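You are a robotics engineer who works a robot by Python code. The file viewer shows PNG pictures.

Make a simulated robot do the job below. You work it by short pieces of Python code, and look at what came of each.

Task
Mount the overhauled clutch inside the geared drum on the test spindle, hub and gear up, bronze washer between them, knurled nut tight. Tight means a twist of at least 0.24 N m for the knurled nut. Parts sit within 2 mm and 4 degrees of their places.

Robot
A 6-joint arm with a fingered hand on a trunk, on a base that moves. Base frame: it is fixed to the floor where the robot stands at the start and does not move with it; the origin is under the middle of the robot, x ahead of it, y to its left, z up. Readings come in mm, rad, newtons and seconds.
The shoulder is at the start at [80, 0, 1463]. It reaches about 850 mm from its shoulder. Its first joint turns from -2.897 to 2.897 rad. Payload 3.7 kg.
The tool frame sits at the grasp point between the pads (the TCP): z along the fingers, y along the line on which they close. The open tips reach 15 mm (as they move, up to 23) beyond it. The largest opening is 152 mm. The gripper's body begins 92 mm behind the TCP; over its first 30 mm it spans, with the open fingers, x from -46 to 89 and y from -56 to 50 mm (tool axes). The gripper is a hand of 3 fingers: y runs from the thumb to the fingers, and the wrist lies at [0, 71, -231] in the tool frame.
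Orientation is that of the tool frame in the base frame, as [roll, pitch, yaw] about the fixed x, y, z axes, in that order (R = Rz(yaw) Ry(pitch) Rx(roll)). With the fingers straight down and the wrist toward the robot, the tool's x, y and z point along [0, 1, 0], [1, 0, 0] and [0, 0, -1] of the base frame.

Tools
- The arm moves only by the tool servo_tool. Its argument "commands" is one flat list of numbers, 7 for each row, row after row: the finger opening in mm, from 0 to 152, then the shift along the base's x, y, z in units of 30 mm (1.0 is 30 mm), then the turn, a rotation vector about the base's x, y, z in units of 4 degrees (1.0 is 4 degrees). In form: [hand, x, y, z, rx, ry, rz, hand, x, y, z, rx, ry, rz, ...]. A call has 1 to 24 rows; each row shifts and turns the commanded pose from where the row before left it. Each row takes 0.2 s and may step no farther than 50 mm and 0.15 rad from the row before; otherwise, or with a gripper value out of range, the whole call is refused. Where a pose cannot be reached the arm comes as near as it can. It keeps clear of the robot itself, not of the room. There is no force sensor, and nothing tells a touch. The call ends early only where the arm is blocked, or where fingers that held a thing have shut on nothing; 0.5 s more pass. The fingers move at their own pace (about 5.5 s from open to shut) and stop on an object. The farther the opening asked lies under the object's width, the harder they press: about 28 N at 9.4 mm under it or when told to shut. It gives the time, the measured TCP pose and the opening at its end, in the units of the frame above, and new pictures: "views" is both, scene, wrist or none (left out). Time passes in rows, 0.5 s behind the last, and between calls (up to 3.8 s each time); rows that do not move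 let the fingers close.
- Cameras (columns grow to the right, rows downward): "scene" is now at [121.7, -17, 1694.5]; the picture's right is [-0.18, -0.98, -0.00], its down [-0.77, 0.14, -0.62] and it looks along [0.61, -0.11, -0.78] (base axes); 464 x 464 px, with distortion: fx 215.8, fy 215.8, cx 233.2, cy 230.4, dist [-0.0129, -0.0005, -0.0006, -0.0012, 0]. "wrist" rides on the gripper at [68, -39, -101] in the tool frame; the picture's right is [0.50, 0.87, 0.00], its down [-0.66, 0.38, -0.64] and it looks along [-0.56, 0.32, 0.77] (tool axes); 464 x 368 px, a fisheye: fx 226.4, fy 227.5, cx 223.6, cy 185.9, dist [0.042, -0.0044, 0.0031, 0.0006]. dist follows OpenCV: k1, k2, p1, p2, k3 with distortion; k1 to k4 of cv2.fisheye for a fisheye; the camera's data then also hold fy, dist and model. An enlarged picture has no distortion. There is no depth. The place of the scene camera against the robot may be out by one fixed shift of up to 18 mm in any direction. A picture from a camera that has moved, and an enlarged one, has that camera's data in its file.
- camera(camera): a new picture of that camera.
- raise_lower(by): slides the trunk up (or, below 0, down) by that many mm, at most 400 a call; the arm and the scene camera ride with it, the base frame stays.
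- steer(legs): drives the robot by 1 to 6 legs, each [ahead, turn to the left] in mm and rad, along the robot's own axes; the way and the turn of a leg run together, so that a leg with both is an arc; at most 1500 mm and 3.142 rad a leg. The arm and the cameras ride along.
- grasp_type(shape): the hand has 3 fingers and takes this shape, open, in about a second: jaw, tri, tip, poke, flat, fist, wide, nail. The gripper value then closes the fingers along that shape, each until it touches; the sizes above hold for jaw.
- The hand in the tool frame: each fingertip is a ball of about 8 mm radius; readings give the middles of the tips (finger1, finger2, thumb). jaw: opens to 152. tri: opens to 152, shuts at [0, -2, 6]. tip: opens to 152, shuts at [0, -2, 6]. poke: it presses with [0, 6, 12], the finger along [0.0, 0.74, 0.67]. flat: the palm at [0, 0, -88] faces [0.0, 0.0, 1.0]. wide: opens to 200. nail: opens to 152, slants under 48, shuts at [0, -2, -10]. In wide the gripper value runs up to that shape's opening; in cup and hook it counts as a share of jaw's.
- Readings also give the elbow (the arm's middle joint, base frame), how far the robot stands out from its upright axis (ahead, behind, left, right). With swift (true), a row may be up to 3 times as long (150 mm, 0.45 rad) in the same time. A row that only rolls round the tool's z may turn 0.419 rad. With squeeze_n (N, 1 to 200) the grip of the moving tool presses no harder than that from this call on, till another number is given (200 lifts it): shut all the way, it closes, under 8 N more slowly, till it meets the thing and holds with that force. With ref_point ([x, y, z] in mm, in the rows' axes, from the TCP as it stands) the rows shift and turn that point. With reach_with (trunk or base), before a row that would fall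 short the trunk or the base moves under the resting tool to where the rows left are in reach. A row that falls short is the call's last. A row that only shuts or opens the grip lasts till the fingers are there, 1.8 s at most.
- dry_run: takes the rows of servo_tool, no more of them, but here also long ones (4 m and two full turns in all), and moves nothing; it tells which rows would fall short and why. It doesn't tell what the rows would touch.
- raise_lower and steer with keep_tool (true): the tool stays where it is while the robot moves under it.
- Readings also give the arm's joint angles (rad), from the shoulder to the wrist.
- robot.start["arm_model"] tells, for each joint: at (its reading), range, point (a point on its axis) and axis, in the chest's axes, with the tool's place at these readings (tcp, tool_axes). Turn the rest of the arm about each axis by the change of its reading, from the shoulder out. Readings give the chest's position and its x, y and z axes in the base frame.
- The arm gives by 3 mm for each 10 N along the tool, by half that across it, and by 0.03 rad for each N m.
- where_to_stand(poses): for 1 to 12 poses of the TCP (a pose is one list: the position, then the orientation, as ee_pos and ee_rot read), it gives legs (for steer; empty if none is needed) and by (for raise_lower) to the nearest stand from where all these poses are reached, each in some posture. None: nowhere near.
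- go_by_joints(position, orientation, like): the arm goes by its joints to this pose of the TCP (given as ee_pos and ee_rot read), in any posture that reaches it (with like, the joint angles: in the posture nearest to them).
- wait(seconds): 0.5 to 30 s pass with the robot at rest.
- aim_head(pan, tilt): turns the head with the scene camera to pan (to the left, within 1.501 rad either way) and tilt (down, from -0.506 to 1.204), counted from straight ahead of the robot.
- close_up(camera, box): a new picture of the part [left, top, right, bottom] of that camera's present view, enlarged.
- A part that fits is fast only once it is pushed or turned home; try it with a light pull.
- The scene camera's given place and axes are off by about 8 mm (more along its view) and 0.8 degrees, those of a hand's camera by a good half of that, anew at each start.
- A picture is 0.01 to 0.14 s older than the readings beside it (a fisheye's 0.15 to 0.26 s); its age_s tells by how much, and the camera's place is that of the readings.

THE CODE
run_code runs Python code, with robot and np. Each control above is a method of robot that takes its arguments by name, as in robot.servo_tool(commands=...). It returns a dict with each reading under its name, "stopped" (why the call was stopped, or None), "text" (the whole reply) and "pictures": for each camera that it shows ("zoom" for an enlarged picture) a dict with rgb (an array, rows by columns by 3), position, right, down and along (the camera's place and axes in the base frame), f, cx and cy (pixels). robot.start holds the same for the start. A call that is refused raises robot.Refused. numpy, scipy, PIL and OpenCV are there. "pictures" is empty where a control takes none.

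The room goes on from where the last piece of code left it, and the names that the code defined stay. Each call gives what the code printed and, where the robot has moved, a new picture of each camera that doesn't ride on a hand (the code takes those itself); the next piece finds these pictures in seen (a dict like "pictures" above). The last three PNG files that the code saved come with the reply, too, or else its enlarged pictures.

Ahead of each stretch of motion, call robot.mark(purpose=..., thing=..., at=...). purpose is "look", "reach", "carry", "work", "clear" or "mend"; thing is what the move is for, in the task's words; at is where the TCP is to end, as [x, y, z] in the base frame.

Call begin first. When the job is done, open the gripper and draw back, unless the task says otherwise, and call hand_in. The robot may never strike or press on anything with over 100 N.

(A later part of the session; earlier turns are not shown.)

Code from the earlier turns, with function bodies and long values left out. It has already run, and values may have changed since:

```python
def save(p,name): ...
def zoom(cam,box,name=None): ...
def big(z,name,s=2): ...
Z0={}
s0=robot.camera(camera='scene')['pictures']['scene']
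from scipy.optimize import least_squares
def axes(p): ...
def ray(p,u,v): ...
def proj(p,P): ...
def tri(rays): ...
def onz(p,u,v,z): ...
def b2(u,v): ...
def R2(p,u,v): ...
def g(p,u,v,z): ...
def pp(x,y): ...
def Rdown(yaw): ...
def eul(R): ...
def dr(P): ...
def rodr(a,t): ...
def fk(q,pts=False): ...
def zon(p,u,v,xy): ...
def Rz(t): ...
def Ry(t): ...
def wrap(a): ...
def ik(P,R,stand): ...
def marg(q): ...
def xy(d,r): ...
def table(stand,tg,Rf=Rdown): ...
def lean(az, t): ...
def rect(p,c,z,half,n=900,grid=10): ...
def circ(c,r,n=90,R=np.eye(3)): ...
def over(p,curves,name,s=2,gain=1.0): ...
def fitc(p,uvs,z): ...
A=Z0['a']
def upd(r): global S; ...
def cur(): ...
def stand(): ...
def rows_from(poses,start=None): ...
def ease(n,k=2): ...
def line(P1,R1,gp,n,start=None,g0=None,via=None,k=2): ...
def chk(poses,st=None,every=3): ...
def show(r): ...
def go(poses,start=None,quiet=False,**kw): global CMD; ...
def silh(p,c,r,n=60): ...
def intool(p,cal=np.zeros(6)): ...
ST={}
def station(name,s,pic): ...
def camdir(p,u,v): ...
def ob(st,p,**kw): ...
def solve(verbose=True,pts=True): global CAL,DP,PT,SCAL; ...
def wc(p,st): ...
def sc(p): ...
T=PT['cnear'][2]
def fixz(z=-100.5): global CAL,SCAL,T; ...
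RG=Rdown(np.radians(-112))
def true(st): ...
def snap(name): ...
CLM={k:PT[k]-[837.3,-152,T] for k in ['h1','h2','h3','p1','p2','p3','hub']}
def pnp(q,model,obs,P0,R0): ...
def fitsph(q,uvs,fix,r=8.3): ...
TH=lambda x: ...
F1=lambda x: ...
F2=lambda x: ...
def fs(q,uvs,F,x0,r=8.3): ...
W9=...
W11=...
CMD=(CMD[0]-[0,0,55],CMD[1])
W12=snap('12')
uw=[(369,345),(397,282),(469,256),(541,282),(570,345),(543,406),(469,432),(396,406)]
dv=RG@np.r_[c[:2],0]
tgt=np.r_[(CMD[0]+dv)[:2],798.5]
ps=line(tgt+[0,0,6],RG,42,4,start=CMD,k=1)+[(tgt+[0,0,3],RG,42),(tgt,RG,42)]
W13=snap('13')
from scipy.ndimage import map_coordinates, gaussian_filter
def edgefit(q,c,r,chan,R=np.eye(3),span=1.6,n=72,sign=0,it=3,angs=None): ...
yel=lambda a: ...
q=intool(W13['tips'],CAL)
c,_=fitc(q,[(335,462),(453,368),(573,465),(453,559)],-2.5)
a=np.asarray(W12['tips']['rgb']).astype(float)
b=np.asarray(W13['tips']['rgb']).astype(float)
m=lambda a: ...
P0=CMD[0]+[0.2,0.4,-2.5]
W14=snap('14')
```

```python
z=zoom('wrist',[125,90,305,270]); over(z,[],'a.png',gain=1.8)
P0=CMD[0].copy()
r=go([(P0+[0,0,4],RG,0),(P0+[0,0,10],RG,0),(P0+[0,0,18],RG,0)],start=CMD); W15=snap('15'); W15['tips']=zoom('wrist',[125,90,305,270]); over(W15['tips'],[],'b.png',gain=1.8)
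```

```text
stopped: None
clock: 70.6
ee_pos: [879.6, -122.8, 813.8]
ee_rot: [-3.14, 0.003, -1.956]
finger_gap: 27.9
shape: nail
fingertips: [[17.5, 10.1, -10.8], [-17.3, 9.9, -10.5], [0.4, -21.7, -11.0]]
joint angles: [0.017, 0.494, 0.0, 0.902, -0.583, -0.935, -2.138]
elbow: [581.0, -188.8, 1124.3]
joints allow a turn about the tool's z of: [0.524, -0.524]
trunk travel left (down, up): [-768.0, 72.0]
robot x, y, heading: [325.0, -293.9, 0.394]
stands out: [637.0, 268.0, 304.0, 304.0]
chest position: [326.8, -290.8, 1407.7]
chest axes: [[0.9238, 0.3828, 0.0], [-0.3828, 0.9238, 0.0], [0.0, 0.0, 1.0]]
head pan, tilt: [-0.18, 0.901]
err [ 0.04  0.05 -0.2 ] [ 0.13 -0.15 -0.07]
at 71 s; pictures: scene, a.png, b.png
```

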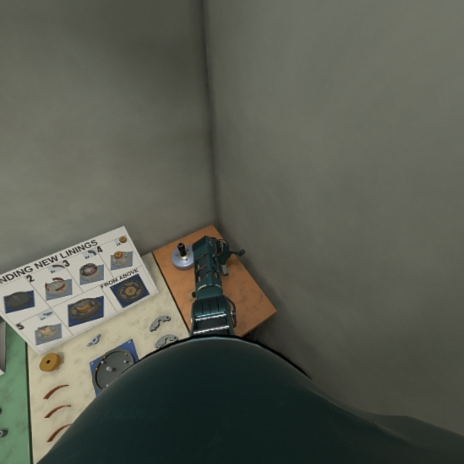

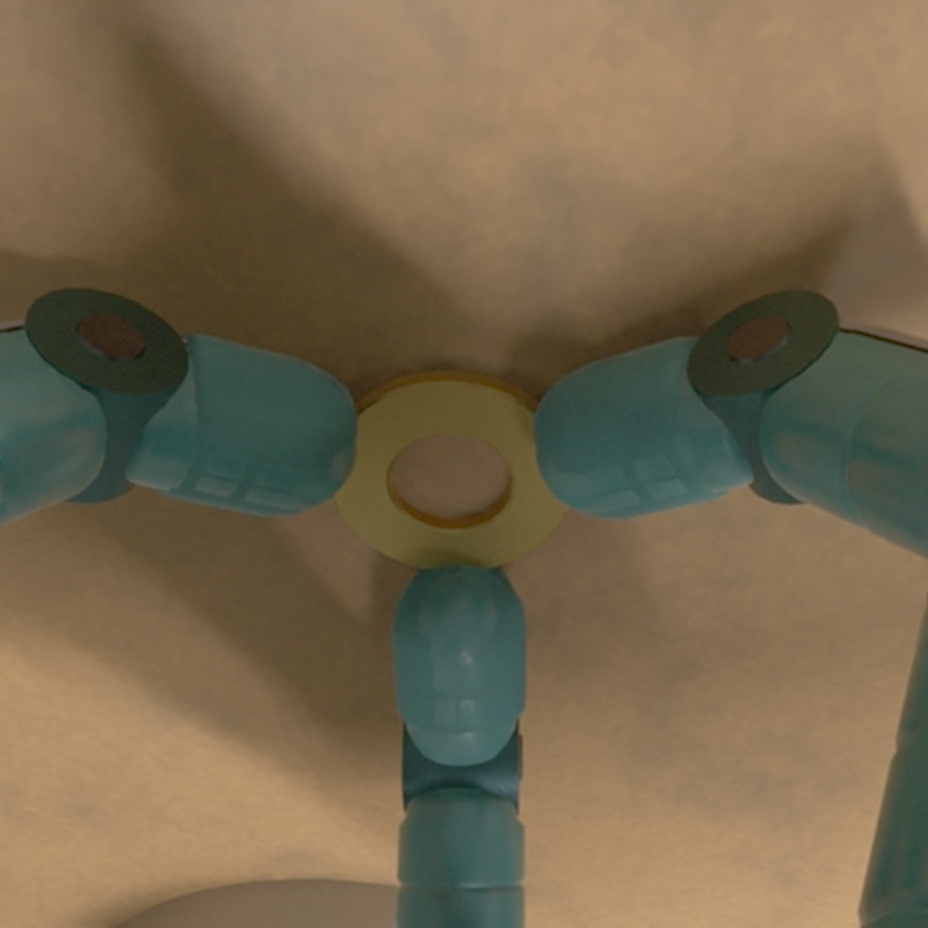

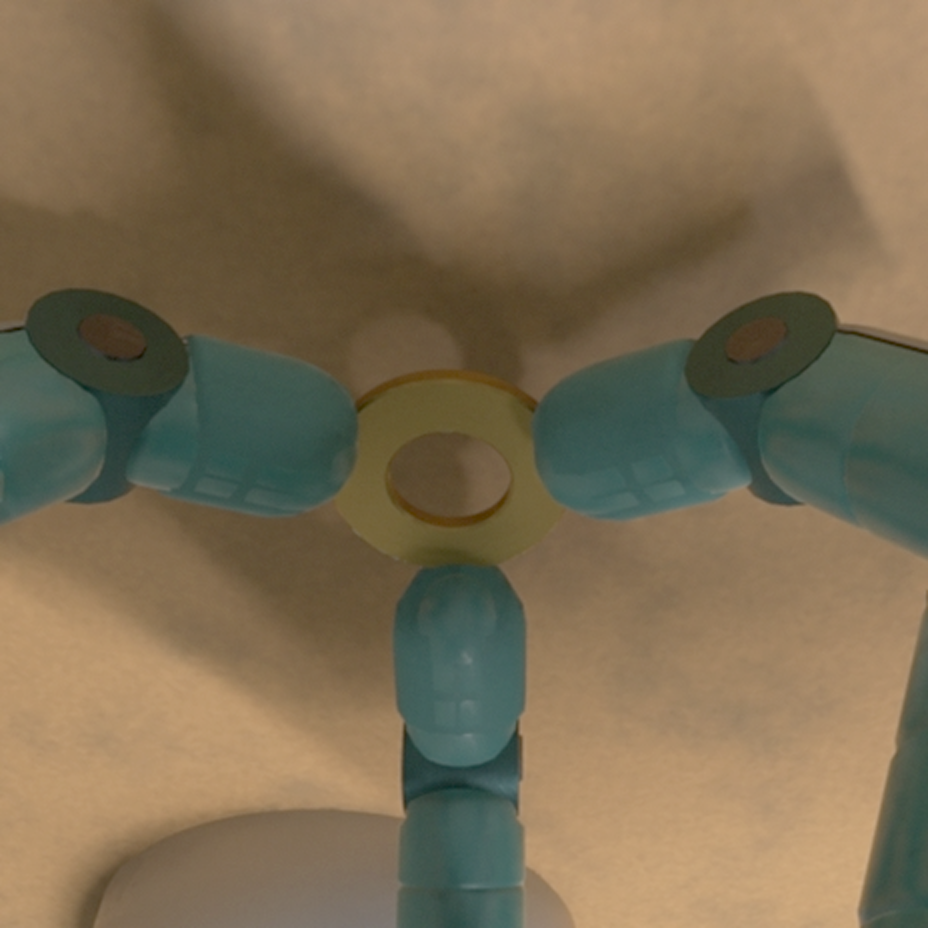

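```python
r=robot.wait(seconds=2); upd(r); print(r['finger_gap'],r['stopped'])
z=zoom('wrist',[125,90,305,270]); over(z,[],'a.png',gain=1.8)
for p in [W14['tips'],W15['tips'],z]: print(edgefit(intool(p,CAL),[-0.3,-0.7,-3.3],8.2,yel,sign=1,span=1.2))
ps=line([647.5,-155,978],RG,0,18,start=CMD,via=[[878,-123,860],[760,-140,900],[740,-143,1000],[680,-151,985]],k=3); chk(ps,every=1)
t=robot.dry_run(commands=rows_from(ps,CMD))['text']; print(t)
```

```text
27.9 None
(array([-1.27, -0.14, -3.3 ]), np.float64(8.29), 0.06)
(array([-1.07, -0.38, -3.3 ]), np.float64(8.27), 0.12)
(array([-1.04, -0.39, -3.3 ]), np.float64(8.29), 0.08)
0 [ 878.72 -122.96  819.51] [ 0.02  0.48  0.95 -0.57 -0.97 -2.16] 0.84 570
1 [ 874.2  -123.6   829.66] [ 0.01  0.45  1.03 -0.55 -1.02 -2.2 ] 0.8 560
2 [ 864.08 -125.04  842.91] [ 0.01  0.41  1.16 -0.53 -1.09 -2.24] 0.76 544
3 [ 850.49 -126.99  856.82] [-0.    0.36  1.3  -0.51 -1.17 -2.28] 0.72 525
4 [ 836.24 -129.04  870.05] [-0.01  0.31  1.42 -0.5  -1.24 -2.31] 0.69 506
5 [ 821.79 -131.11  883.05] [-0.02  0.27  1.53 -0.5  -1.3  -2.34] 0.67 487
6 [ 807.3  -133.19  896.01] [-0.03  0.23  1.63 -0.49 -1.37 -2.36] 0.64 468
7 [ 792.82 -135.26  908.98] [-0.04  0.2   1.73 -0.49 -1.43 -2.38] 0.58 449
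8 [ 778.32 -137.32  921.93] [-0.05  0.17  1.82 -0.5  -1.49 -2.4 ] 0.52 430
9 [ 763.72 -139.39  934.76] [-0.07  0.14  1.91 -0.5  -1.55 -2.42] 0.46 411
10 [ 748.83 -141.49  947.26] [-0.08  0.12  1.99 -0.51 -1.61 -2.44] 0.4 392
11 [ 733.4  -143.64  959.05] [-0.1   0.09  2.07 -0.52 -1.66 -2.45] 0.35 373
12 [ 717.04 -145.89  969.5 ] [-0.12  0.07  2.15 -0.53 -1.71 -2.46] 0.29 355
13 [ 699.37 -148.28  977.45] [-0.14  0.04  2.23 -0.55 -1.76 -2.47] 0.25 337
14 [ 680.44 -150.79  981.39] [-0.17 -0.01  2.29 -0.57 -1.79 -2.46] 0.21 320
15 [ 663.85 -152.94  980.99] [-0.2  -0.05  2.34 -0.58 -1.81 -2.45] 0.2 309
16 [ 652.92 -154.33  979.16] [-0.22 -0.08  2.36 -0.59 -1.81 -2.43] 0.19 302
17 [ 647.5 -155.   978. ] [-0.23 -0.1   2.38 -0.6  -1.81 -2.42] 0.19 300
every row is in reach
fingertips at the last pose, as now bent (base frame): [[631.0, -168.0, 988.0], [645.0, -135.0, 988.0], [668.0, -163.0, 988.0]]
at 73 s; pictures: scene, a.png
```

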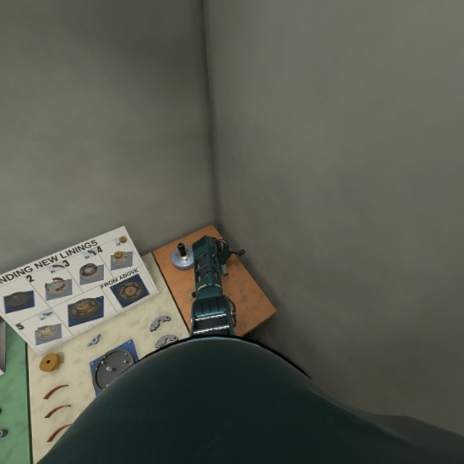

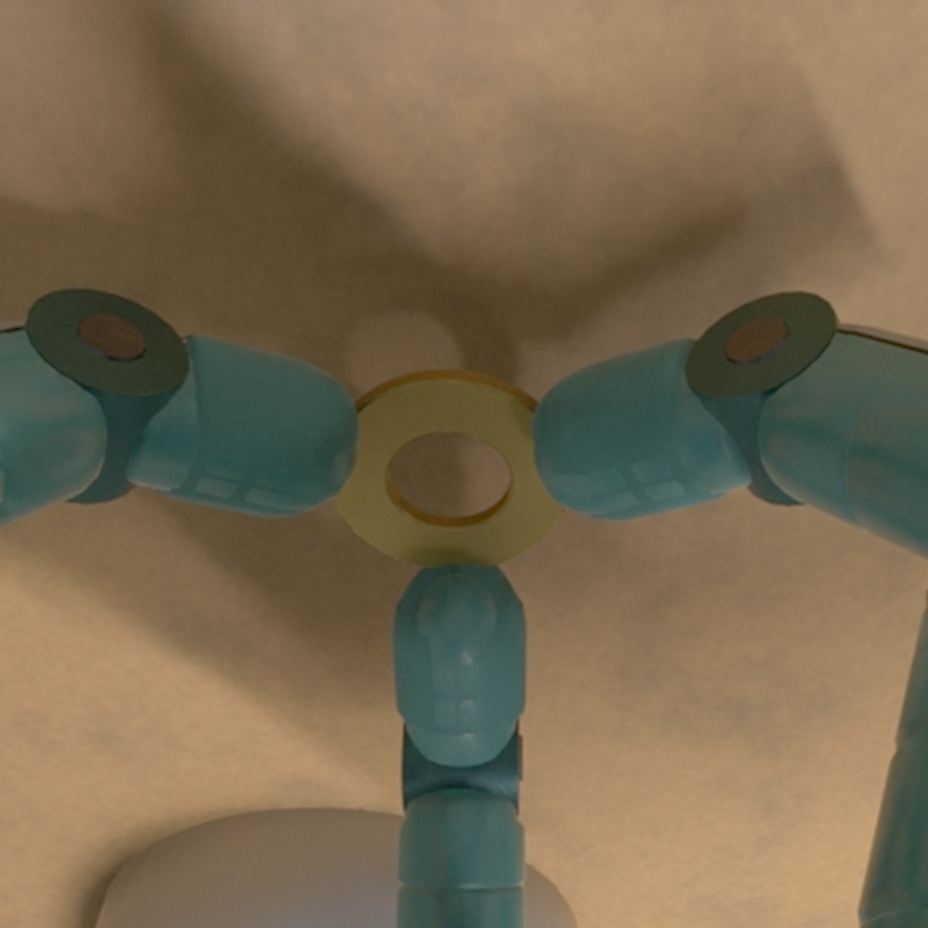

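```python
robot.mark(purpose='carry',thing='bronze washer',at=[647,-156,882])
r=go(ps,start=CMD); W16=snap('16'); big(W16['full'],'a.png'); W16['tips']=zoom('wrist',[165,125,265,225]); over(W16['tips'],[],'b.png',gain=1.5); print(ST['16'])
```

```text
stopped: None
clock: 76.6
ee_pos: [647.9, -156.9, 977.8]
ee_rot: [-3.14, 0.003, -1.956]
finger_gap: 27.9
shape: nail
fingertips: [[17.5, 10.1, -10.8], [-17.3, 9.9, -10.5], [0.4, -21.7, -11.0]]
joint angles: [-0.232, -0.096, 0.0, 2.374, -0.595, -1.808, -2.416]
elbow: [401.5, -260.8, 1064.4]
joints allow a turn about the tool's z of: [0.349, -0.524]
trunk travel left (down, up): [-768.0, 72.0]
robot x, y, heading: [325.0, -293.9, 0.394]
stands out: [411.0, 268.0, 304.0, 304.0]
chest position: [326.8, -290.7, 1407.7]
chest axes: [[0.9238, 0.3828, 0.0], [-0.3828, 0.9238, 0.0], [0.0, 0.0, 1.0]]
head pan, tilt: [-0.18, 0.901]
err [ 0.4 -1.9 -0.2] [ 0.13 -0.15 -0.07]
{'Pe': array([ 647.9, -156.9,  977.8]), 'Pc': array([ 648.07, -155.06,  979.26]), 'R': array([[-0.38, -0.93,  0.  ],
       [-0.93,  0.38,  0.  ],
       [-0.  , -0.  , -1.  ]]), 'Pk': array([ 648.53, -155.13,  977.72]), 'P': array([ 647.98, -155.98,  978.53])}
at 77 s; pictures: scene, a.png, b.png
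```

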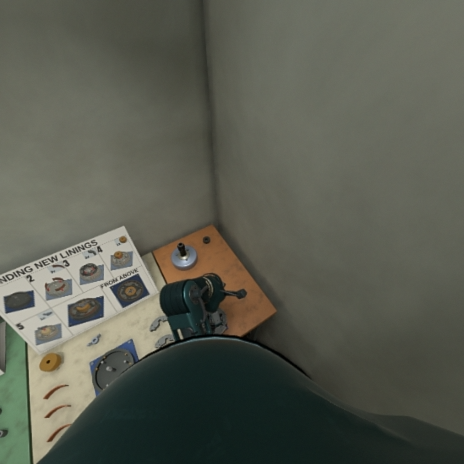

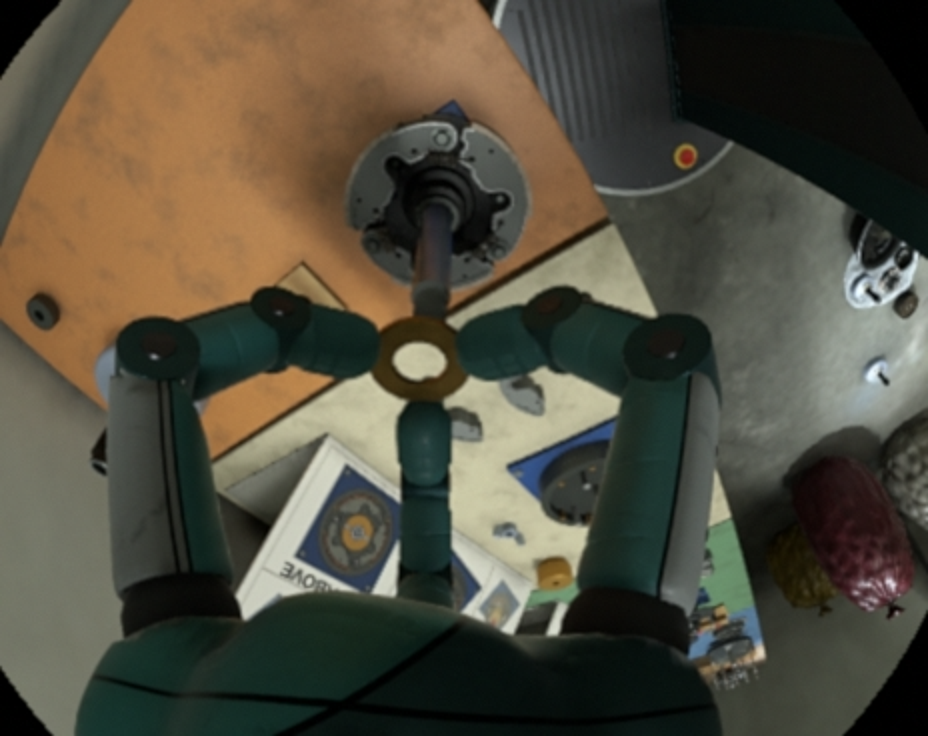

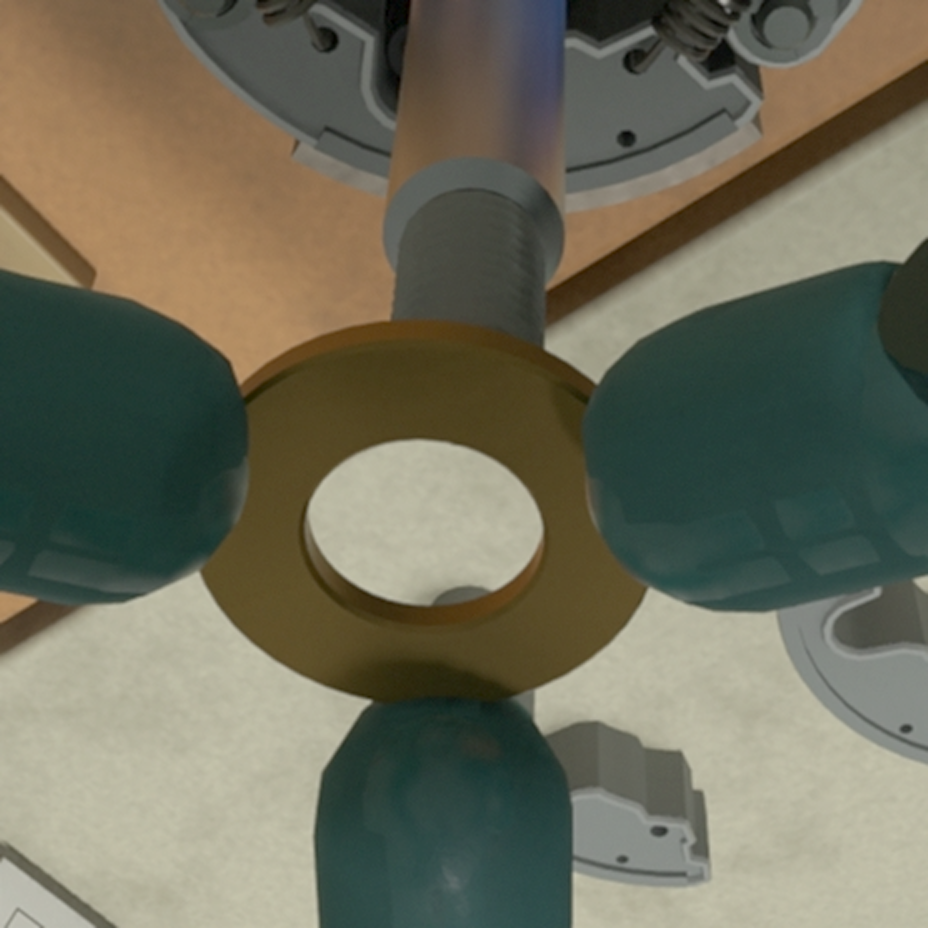

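```python
q=intool(W16['tips'],CAL); Rw=ST['16']['R']
sh=[(389,262),(384,228),(397,191),(430,166),(475,157),(520,168),(553,197),(564,235),(558,268)]
for z in [31,33,35,37]: print(z,fitc(q,sh,z))
q3=wc(W11['cl'],'11')
for z in [941,943,945]: print('z',z,fitc(q3,[(507,733),(485,705),(482,665),(503,617),(545,586),(580,592),(600,617)],z),PT['top'])
for z in [-3.3,-2.8]: print('washer',fitc(q,[(301,527),(335,462),(420,436),(510,465),(548,535),(515,601),(425,629),(335,595)],z))
```

```text
31 (array([2.76, 0.37, 7.34]), np.float64(0.0671750259193038))
33 (array([1.68, 0.88, 7.44]), np.float64(0.06811783262825344))
35 (array([0.6 , 1.4 , 7.54]), np.float64(0.06906064049995653))
37 (array([-0.48,  1.92,  7.65]), np.float64(0.07000344770385247))
z 941 (array([ 645.59, -155.4 ,    7.85]), np.float64(0.4718479114328984)) [ 646.98 -156.08  966.35]
z 943 (array([ 646.36, -155.65,    7.76]), np.float64(0.4663904870599014)) [ 646.98 -156.08  966.35]
z 945 (array([ 647.13, -155.9 ,    7.67]), np.float64(0.4609330626261219)) [ 646.98 -156.08  966.35]
washer (array([-1.2 , -0.22,  8.54]), np.float64(0.0654472078621513))
washer (array([-1.58, -0.06,  8.58]), np.float64(0.06574964658599036))
at 77 s; pictures: none, as the robot has not moved
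```

```python
P0=CMD[0]+[-2.0,-1.55,-3]
ps=[(P0,RG,0)]+[(np.r_[P0[:2],z],RG,0) for z in [969,962,954,946,939,930,918,905,893,886,882.5]]
r=go(ps,start=CMD); W17=snap('17'); big(W17['full'],'a.png'); W17['tips']=zoom('wrist',[135,105,295,265]); over(W17['tips'],[],'b.png',gain=1.5)
```

```text
stopped: None
clock: 79.3
ee_pos: [645.4, -157.0, 881.4]
ee_rot: [-3.14, 0.003, -1.956]
finger_gap: 27.9
shape: nail
fingertips: [[17.5, 10.1, -10.8], [-18.4, 11.0, -11.1], [-0.1, -23.8, -10.4]]
joint angles: [-0.23, -0.215, 0.0, 2.093, -0.578, -1.473, -2.194]
elbow: [370.3, -281.8, 1069.2]
joints allow a turn about the tool's z of: [0.698, -0.698]
trunk travel left (down, up): [-768.0, 72.0]
robot x, y, heading: [324.9, -293.9, 0.394]
stands out: [409.0, 268.0, 304.0, 304.0]
chest position: [326.7, -290.3, 1407.7]
chest axes: [[0.9238, 0.3829, -0.0001], [-0.3829, 0.9238, -0.0004], [-0.0001, 0.0004, 1.0]]
head pan, tilt: [-0.18, 0.901]
err [-0.1  -0.45 -1.1 ] [ 0.13 -0.15 -0.07]
at 79 s; pictures: scene, a.png, b.png
```

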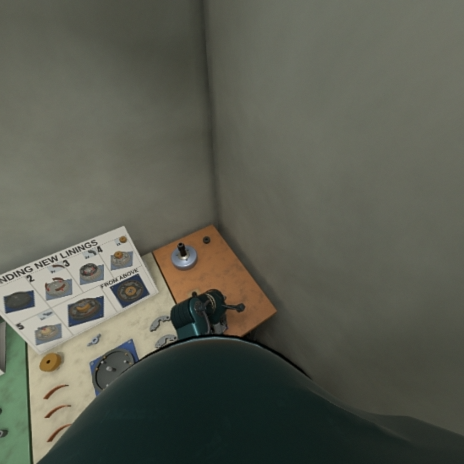

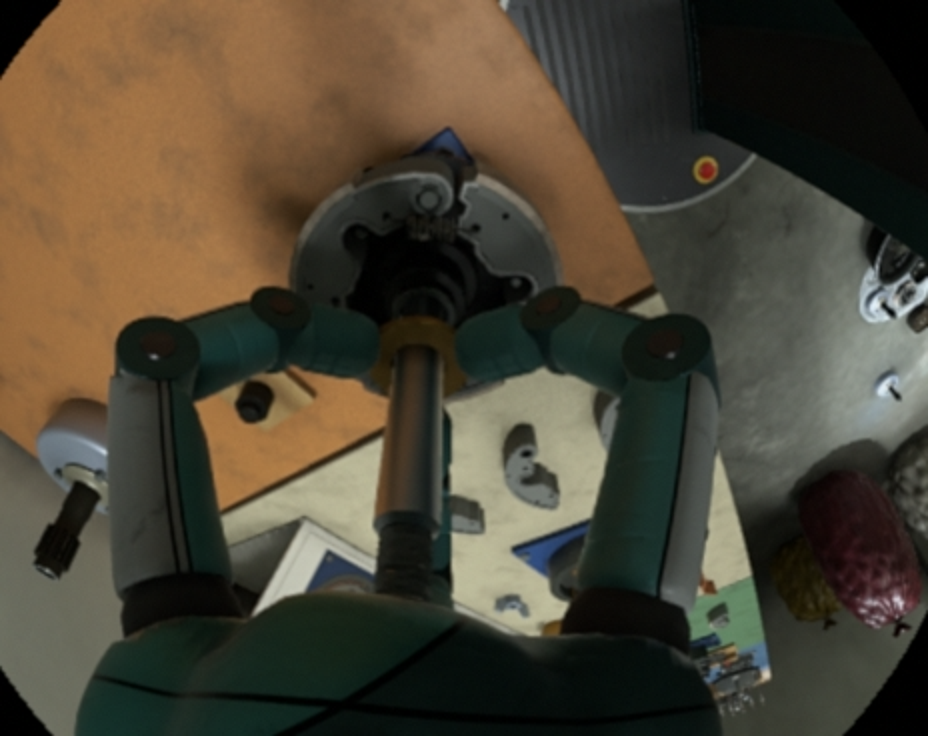

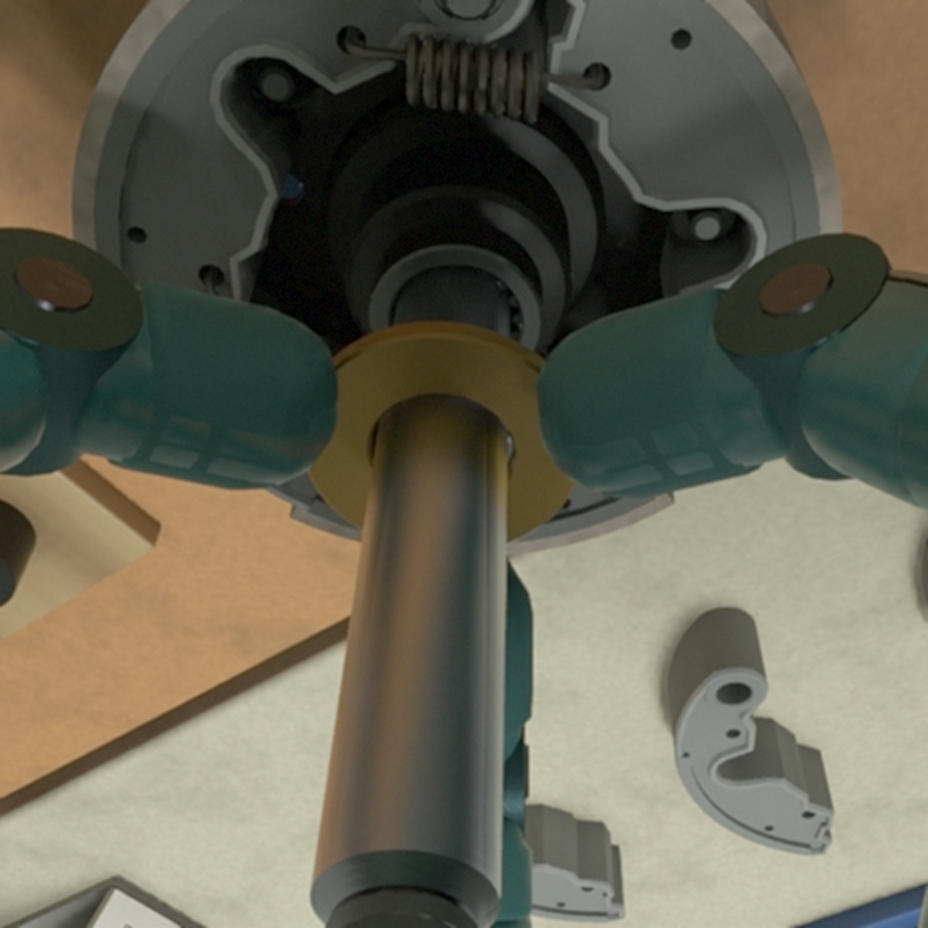

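```python
for k in ['12','13','14','15']: ST.pop(k,None)
W17['drum']=zoom('wrist',[0,190,90,300])
ob('9',W9['drum'],dtop=(255,741,1.5)); ob('s',Z0['a'],dtop=(366,326))
ob('17',W17['tips'],shoe2=(733,692))
solve(verbose=False); fixz(-111.5); D=PT['dtop']; print(D,T)
cs=[circ(D,10.8,300),circ(D,8,300),circ(D-[0,0,9],14.5,300),circ(D-[0,0,36],14.5,300),circ(D-[0,0,55],11.3,300),circ(D-[0,0,78],23,400),circ([D[0],D[1],T],55,900),circ([D[0],D[1],T+30],55,900)]
over(wc(W9['drum'],'9'),cs,'a.png',gain=1.6); over(wc(W17['drum'],'17'),cs,'b.png',gain=1.6); over(sc(A),cs,'c.png',gain=1.6)
```

```text
[891.51  35.71 917.63] 799.1742726050747
at 79 s; pictures: a.png, b.png, c.png
```

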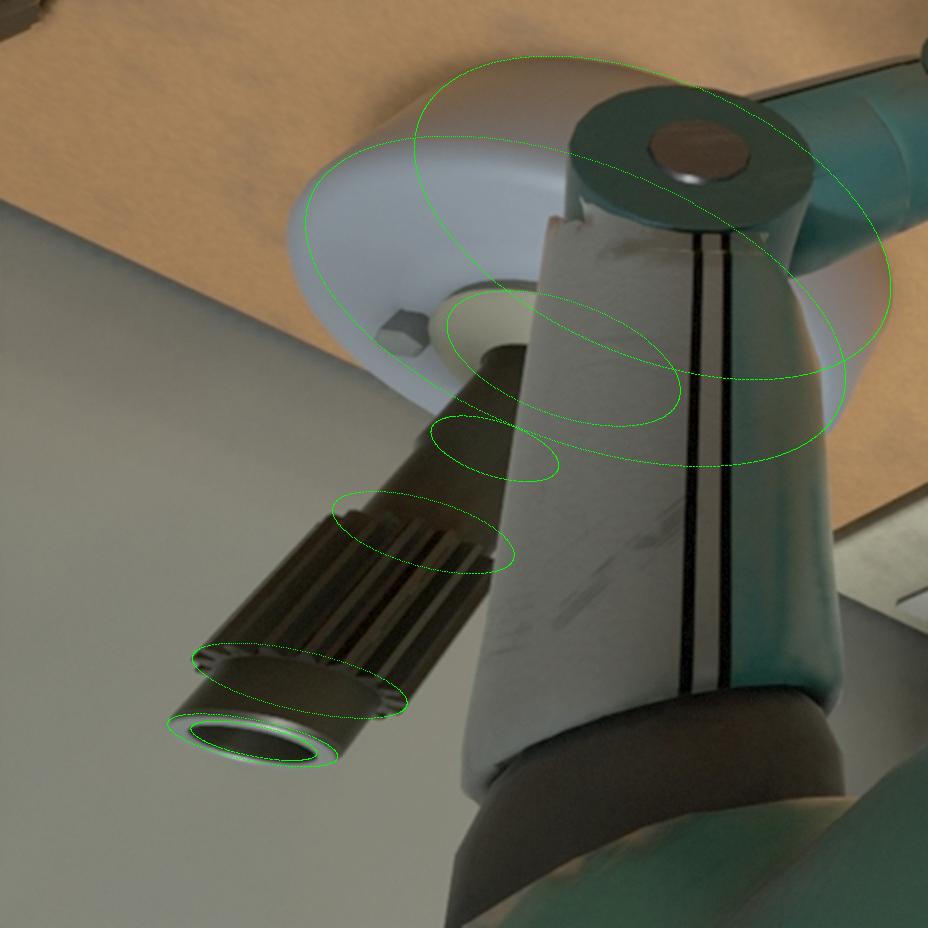

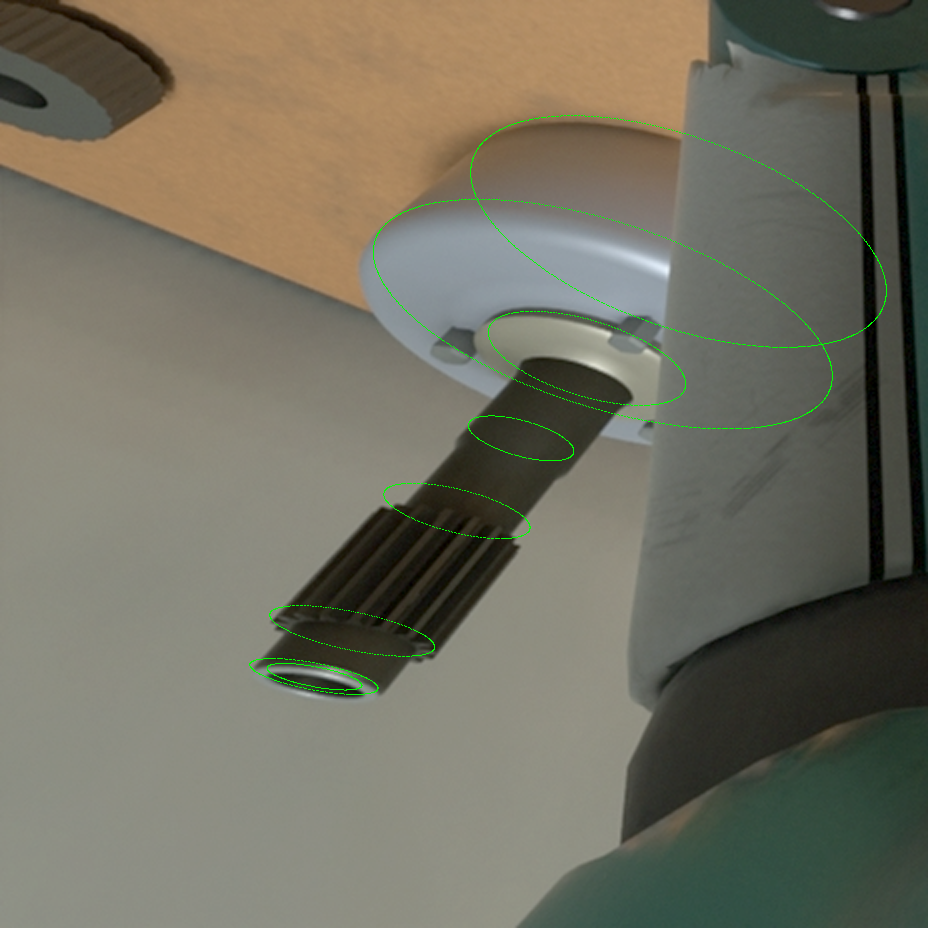

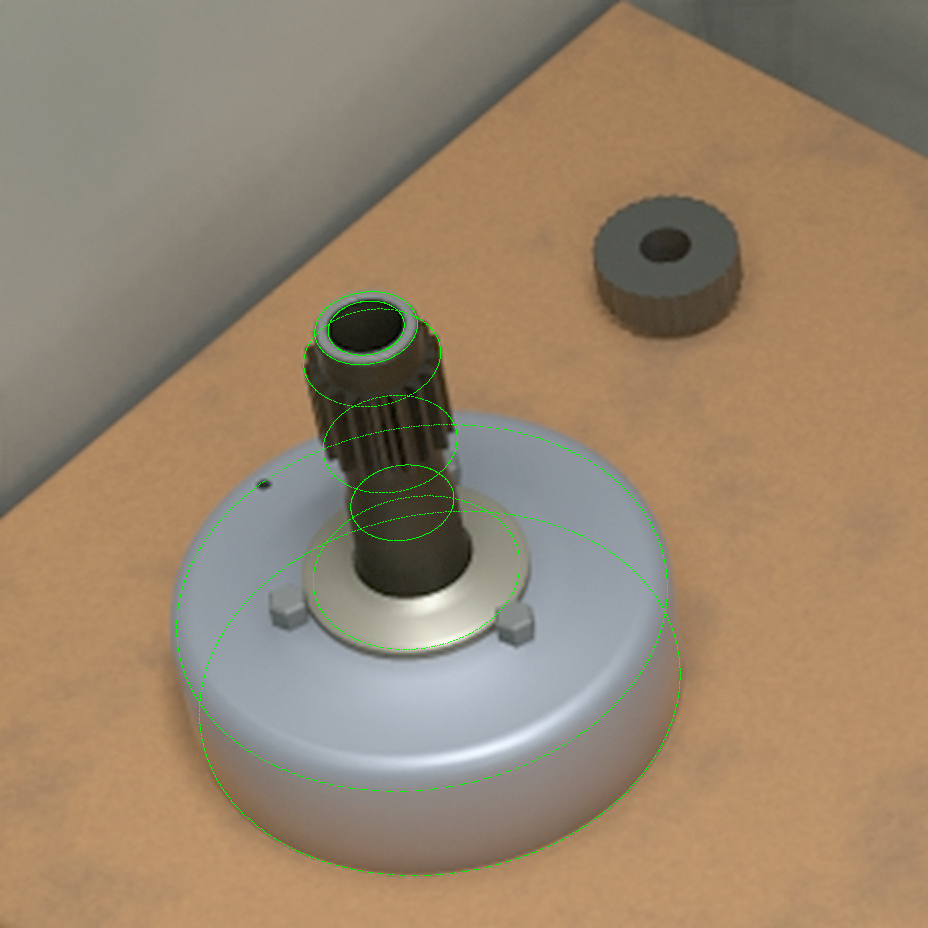

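```python
zs=zoom('scene',[110,205,170,265]); big(zs,'a.png')
st=stand()
for H in [1408,1380,1463]:
  for yaw in [-112,-100,-92,-85]:
    o=[]
    for P in [[891.5,35.7,868],[800,-35,1040],[647,-156,1046],[647,-156,896]]:
        qs,D_=ik(P,Rdown(np.radians(yaw)),st[:3]+[H]); o.append((round(D_),round(marg(qs[0]),2) if qs else None))
    print(H,yaw,[(a,float(b) if b is not None else None) for a,b in o])
print(dr(tri([R2(sc(s0),298,401),ray(sc(seen['scene']),127,225)])[0]))
```

```text
1408 -112 [(617, None), (440, 0.19), (259, -0.07), (359, 0.43)]
1408 -100 [(606, 0.29), (429, 0.26), (249, -0.01), (352, 0.4)]
1408 -92 [(601, 0.49), (422, 0.29), (244, -0.03), (348, 0.39)]
1408 -85 [(597, 0.57), (418, 0.22), (240, -0.04), (346, 0.27)]
1380 -112 [(603, 0.43), (432, 0.12), (246, -0.17), (337, 0.34)]
1380 -100 [(593, 0.64), (420, 0.18), (235, -0.13), (330, 0.31)]
1380 -92 [(587, 0.68), (414, 0.21), (230, -0.11), (326, 0.3)]
1380 -85 [(583, 0.52), (410, 0.19), (226, -0.09), (324, 0.24)]
1463 -112 [(646, None), (460, 0.33), (291, 0.15), (404, 0.62)]
1463 -100 [(636, None), (449, 0.41), (282, 0.12), (397, 0.6)]
1463 -92 [(631, None), (443, 0.39), (277, 0.1), (394, 0.5)]
1463 -85 [(627, None), (439, 0.27), (274, 0.09), (392, 0.34)]
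[ 754.66  444.67 1046.79]
at 79 s; pictures: a.png
```

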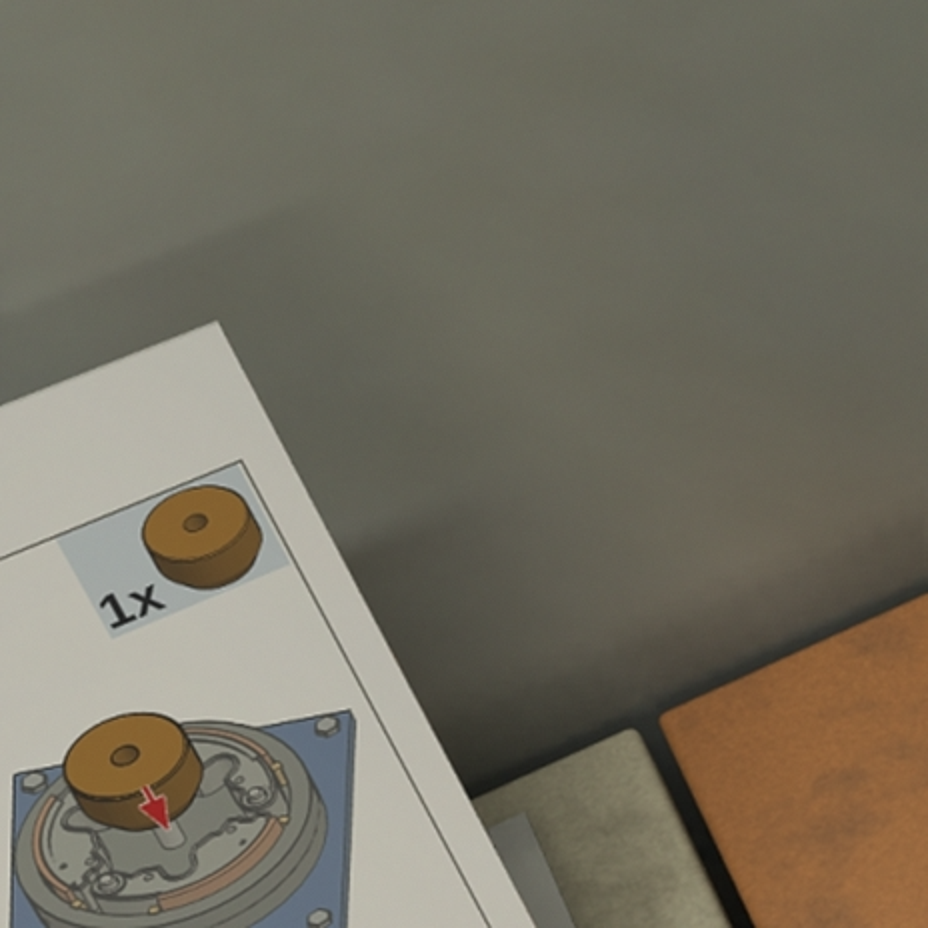

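```python
robot.mark(purpose='clear',thing='bronze washer',at=[645.5,-156.5,985])
r=go([(CMD[0],RG,44)],start=CMD,squeeze_n=200,quiet=True); print(r['finger_gap'],r['clock'])
z=zoom('wrist',[135,85,295,245]); over(z,[],'a.png',gain=1.5); W18={'z':z}
RD=Rdown(np.radians(-90)); Pu=np.r_[CMD[0][:2],965]
psd=line(Pu,RG,44,4,start=CMD,k=0); psd[0]=(CMD[0]+[0,0,12],RG,44); psd[1]=(CMD[0]+[0,0,34],RG,44); psd[2]=(CMD[0]+[0,0,58],RG,44)
psd+=line([891.5,35.7,932],RD,44,13,start=(Pu,RG),via=[[646,-156,1030],[870,20,1010]],k=1)
print(np.array([p[0] for p in psd]))
print(robot.dry_run(commands=rows_from(psd+[(np.array([891.5,35.7,866]),RD,44)],CMD))['text'])
```

```text
err [ 0.6  -1.05 -0.8 ] [ 0.13 -0.15 -0.07]
45.8 80.5
[[ 645.5  -156.55  894.5 ]
 [ 645.5  -156.55  916.5 ]
 [ 645.5  -156.55  940.5 ]
 [ 645.5  -156.55  965.  ]
 [ 651.62 -151.7   981.6 ]
 [ 671.09 -136.38  994.81]
 [ 692.79 -119.32 1000.92]
 [ 714.95 -101.92 1003.53]
 [ 737.21  -84.46 1003.82]
 [ 759.45  -67.03 1002.25]
 [ 781.58  -49.69  999.01]
 [ 803.53  -32.52  994.08]
 [ 825.17  -15.61  987.25]
 [ 846.28    0.84  978.09]
 [ 866.34   16.43  965.67]
 [ 883.78   29.87  948.06]
 [ 891.5    35.7   932.  ]]
every row is in reach
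fingertips at the last pose, as now bent (base frame): [[876.0, 9.0, 875.0], [876.0, 61.0, 875.0], [922.0, 35.0, 875.0]]
at 81 s; pictures: scene, a.png
```

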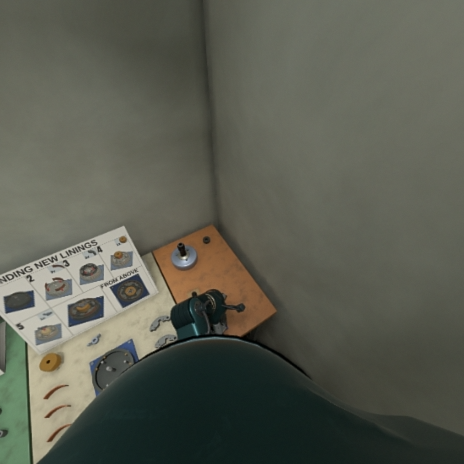

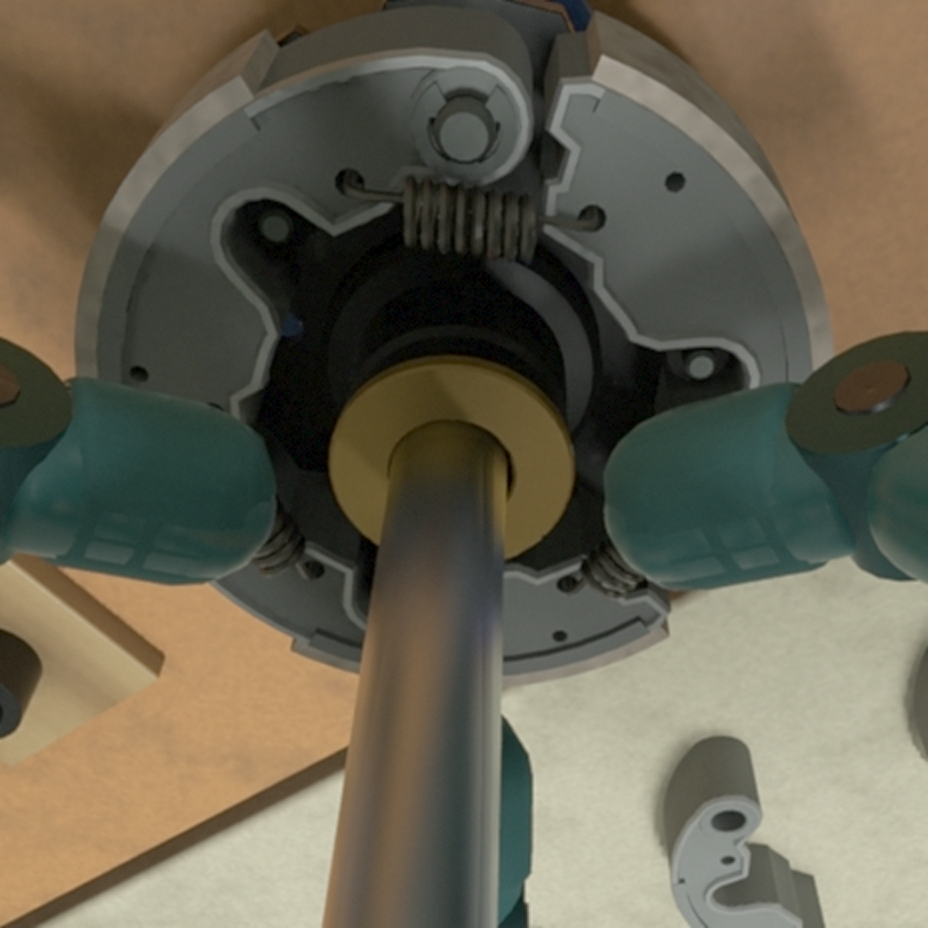

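```python
q=wc(W18['z'],'17')
for z in [862,864,866]: print(z,fitc(q,[(379,546),(343,510),(329,462),(360,395),(452,361),(545,402),(575,468),(556,522),(508,560)],z))
print('clutch',pnp(q,CLM,dict(h1=(138,373),h2=(676,181),h3=(559,636),p2=(463,134)),[647,-156,829],np.eye(3))[:2])
robot.mark(purpose='reach',thing='geared drum',at=[891.5,35.7,868])
r=go(psd,start=CMD); W19=snap('19'); big(W19['full'],'a.png'); W19['d']=zoom('wrist',[150,60,290,200]); over(W19['d'],[],'b.png',gain=1.5); print(ST['19'])
Z19=zoom('scene',[190,300,240,350]); big(Z19,'c.png')
```

```text
862 (array([ 646.64, -151.74,   16.65]), np.float64(0.27232225528440424))
864 (array([ 646.68, -153.11,   16.4 ]), np.float64(0.2682257171175628))
866 (array([ 646.72, -154.49,   16.15]), np.float64(0.26412917882437625))
clutch (array([ 646.65, -155.07,  829.45]), array([[ 1.  , -0.08,  0.  ],
       [ 0.08,  1.  , -0.  ],
       [-0.  ,  0.  ,  1.  ]]))
stopped: None
clock: 84.4
ee_pos: [891.3, 36.2, 931.5]
ee_rot: [3.141, 0.001, -1.571]
finger_gap: 42.5
shape: nail
fingertips: [[25.9, 14.7, -9.7], [-26.3, 14.6, -10.4], [-0.2, -29.2, -10.3]]
joint angles: [-0.218, 0.717, 0.0, 0.942, -0.426, -1.098, -2.443]
elbow: [603.8, -118.5, 1174.0]
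joints allow a turn about the tool's z of: [0.698, -0.349]
trunk travel left (down, up): [-768.0, 72.0]
robot x, y, heading: [325.0, -293.9, 0.394]
stands out: [726.0, 268.0, 304.0, 304.0]
chest position: [327.0, -290.5, 1407.7]
chest axes: [[0.9238, 0.3828, -0.0002], [-0.3828, 0.9238, -0.0001], [0.0001, 0.0002, 1.0]]
head pan, tilt: [-0.18, 0.901]
err [-0.2  0.5 -0.5] [ 0.06  0.03 -0.01]
{'Pe': array([891.3,  36.2, 931.5]), 'Pc': array([892.79,  35.52, 930.78]), 'R': array([[-0., -1., -0.],
       [-1.,  0.,  0.],
       [-0.,  0., -1.]]), 'Pk': array([892.45,  35.44, 930.85]), 'P': array([892.04,  35.86, 931.14])}
at 84 s; pictures: scene, a.png, b.png, c.png
```

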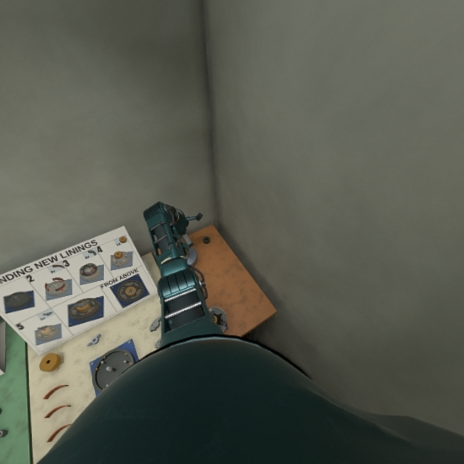

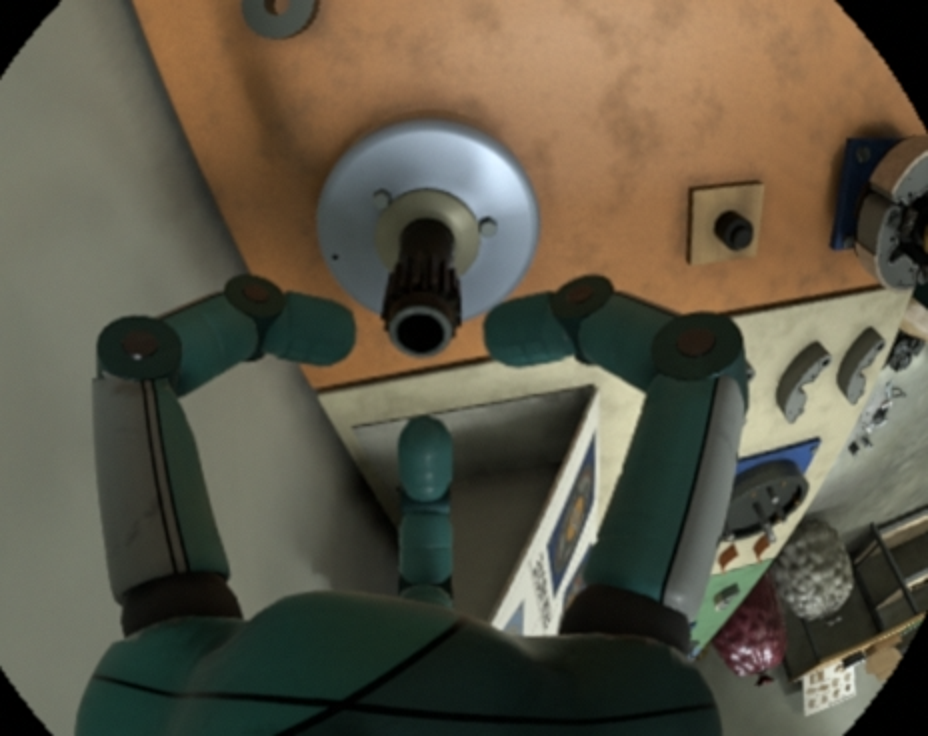

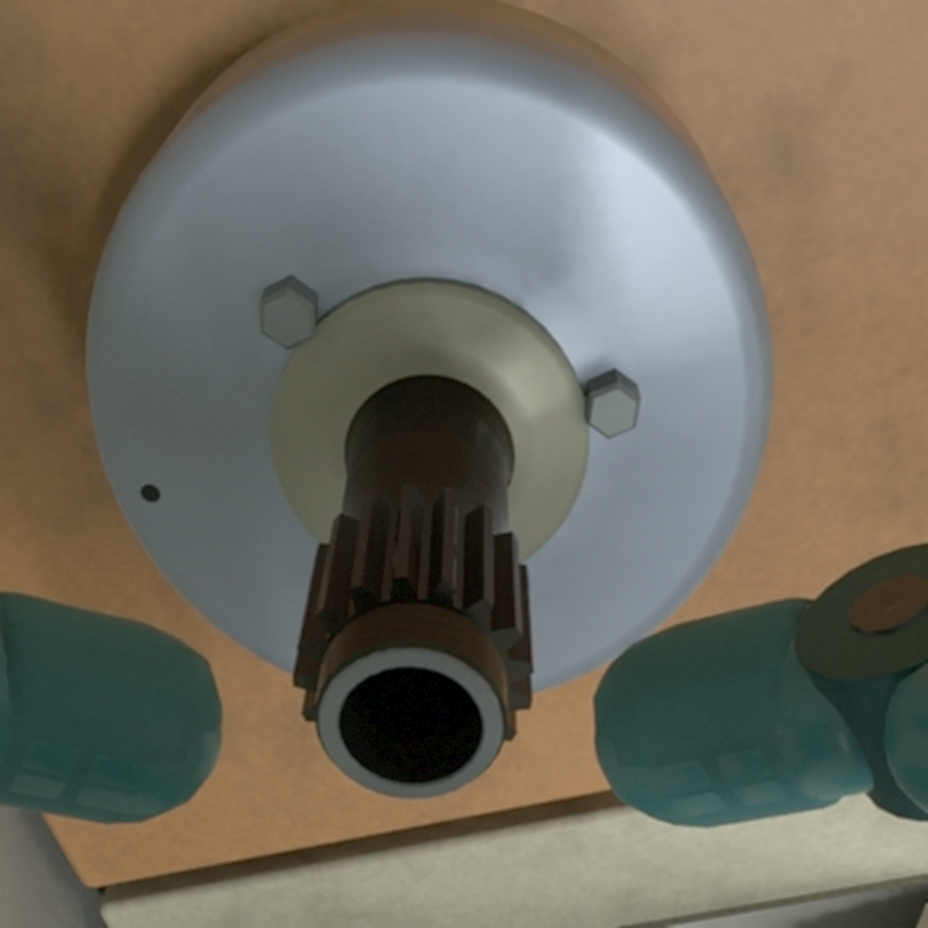

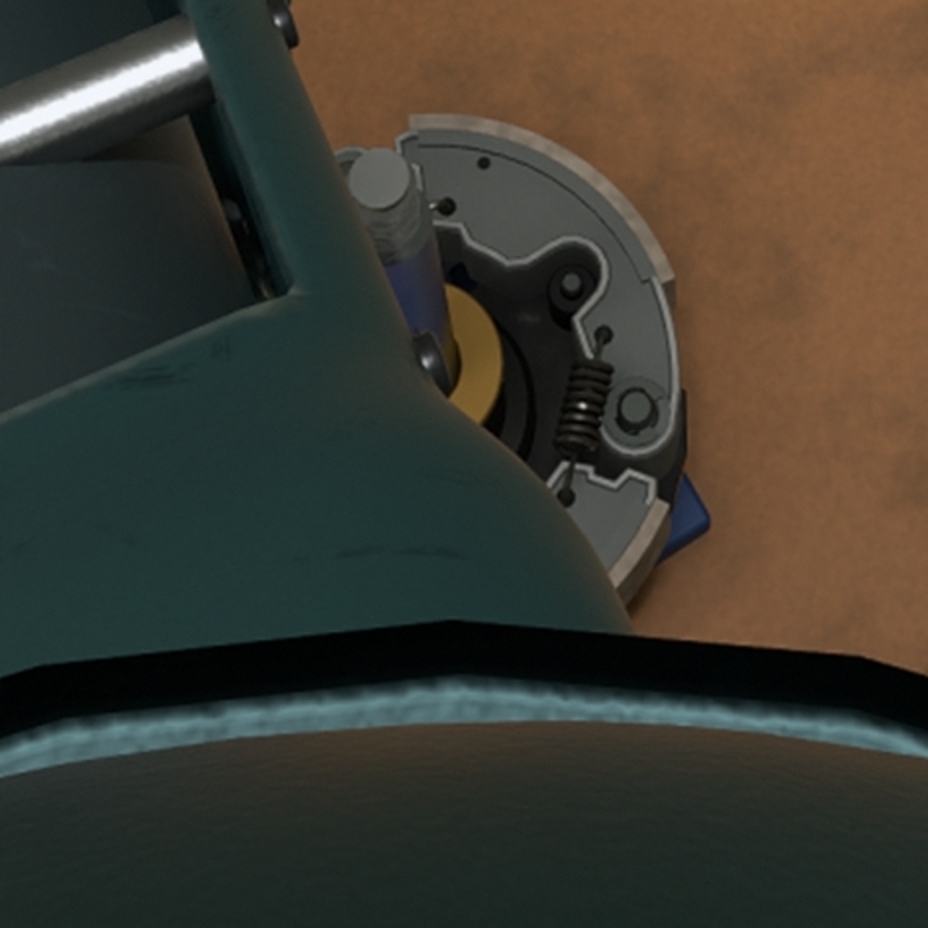

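```python
W19['nut']=zoom('wrist',[105,0,175,45]); W19['peg']=zoom('wrist',[335,80,395,140])
ob('19',W19['d'],dtop=(411,727),db2=(613,410),dh=(150,493)); ob('s',Z0['a'],dh=(264,485))
solve(verbose=False); fixz(-111.5); D=PT['dtop']; print(D,PT['db2'],PT['dh'],true('19')[0])
q=wc(W19['d'],'19'); D0=np.r_[D[:2],T]
DM={'top':D-D0,'b2':PT['db2']-D0,'h':PT['dh']-D0,'b3':g(q,289,319,PT['db2'][2])-D0,'b1':PT['db1']-D0}; print(DM)
print(fitc(q,[(320,315),(420,279),(530,318),(589,420),(560,525),(271,425),(310,525)],D[2]-77))
d=np.r_[D[:2],868]-true('19')[0]; print(d)
ps=line(CMD[0]+d,RD,42,6,start=CMD); ps+=[(ps[-1][0],RD,0)]*3
r=go(ps,start=CMD); W20=snap('20'); W20['d']=zoom('wrist',[115,75,315,275]); over(W20['d'],[],'b.png',gain=1.7); print(ST['20'])
```

```text
[891.38  36.43 917.64] [870.22  16.5  842.55] [927.95  68.97 835.98] [890.93  34.18 931.08]
{'top': array([  0.  ,   0.  , 118.77]), 'b2': array([-21.17, -19.93,  43.67]), 'h': array([36.57, 32.54, 37.11]), 'b3': array([28.33, -7.73, 43.67]), 'b1': array([-6.44, 29.89, 43.76])}
(array([892.02,  36.04,  25.29]), np.float64(0.3420931418823514))
[  0.45   2.25 -63.08]
stopped: None
clock: 88.2
ee_pos: [890.9, 38.5, 869.2]
ee_rot: [3.141, 0.001, -1.571]
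finger_gap: 18.9
shape: nail
fingertips: [[15.9, 8.5, -10.4], [-15.5, 8.5, -10.0], [0.4, -17.3, -11.0]]
joint angles: [-0.222, 0.801, 0.0, 0.527, -0.538, -0.803, -2.251]
elbow: [618.0, -105.7, 1193.8]
joints allow a turn about the tool's z of: [0.175, -0.349]
trunk travel left (down, up): [-768.0, 72.0]
robot x, y, heading: [324.9, -293.9, 0.394]
stands out: [720.0, 268.0, 304.0, 304.0]
chest position: [327.1, -290.4, 1407.7]
chest axes: [[0.9238, 0.3828, -0.0003], [-0.3828, 0.9238, -0.0002], [0.0002, 0.0003, 1.0]]
head pan, tilt: [-0.18, 0.901]
err [-1.05  0.55  0.28] [ 0.06  0.03 -0.01]
{'Pe': array([890.9,  38.5, 869.2]), 'Pc': array([891.67,  38.4 , 867.82]), 'R': array([[-0., -1., -0.],
       [-1.,  0.,  0.],
       [-0.,  0., -1.]]), 'Pk': array([892.08,  38.02, 867.64]), 'P': array([891.29,  38.45, 868.51])}
at 88 s; pictures: scene, b.png
```

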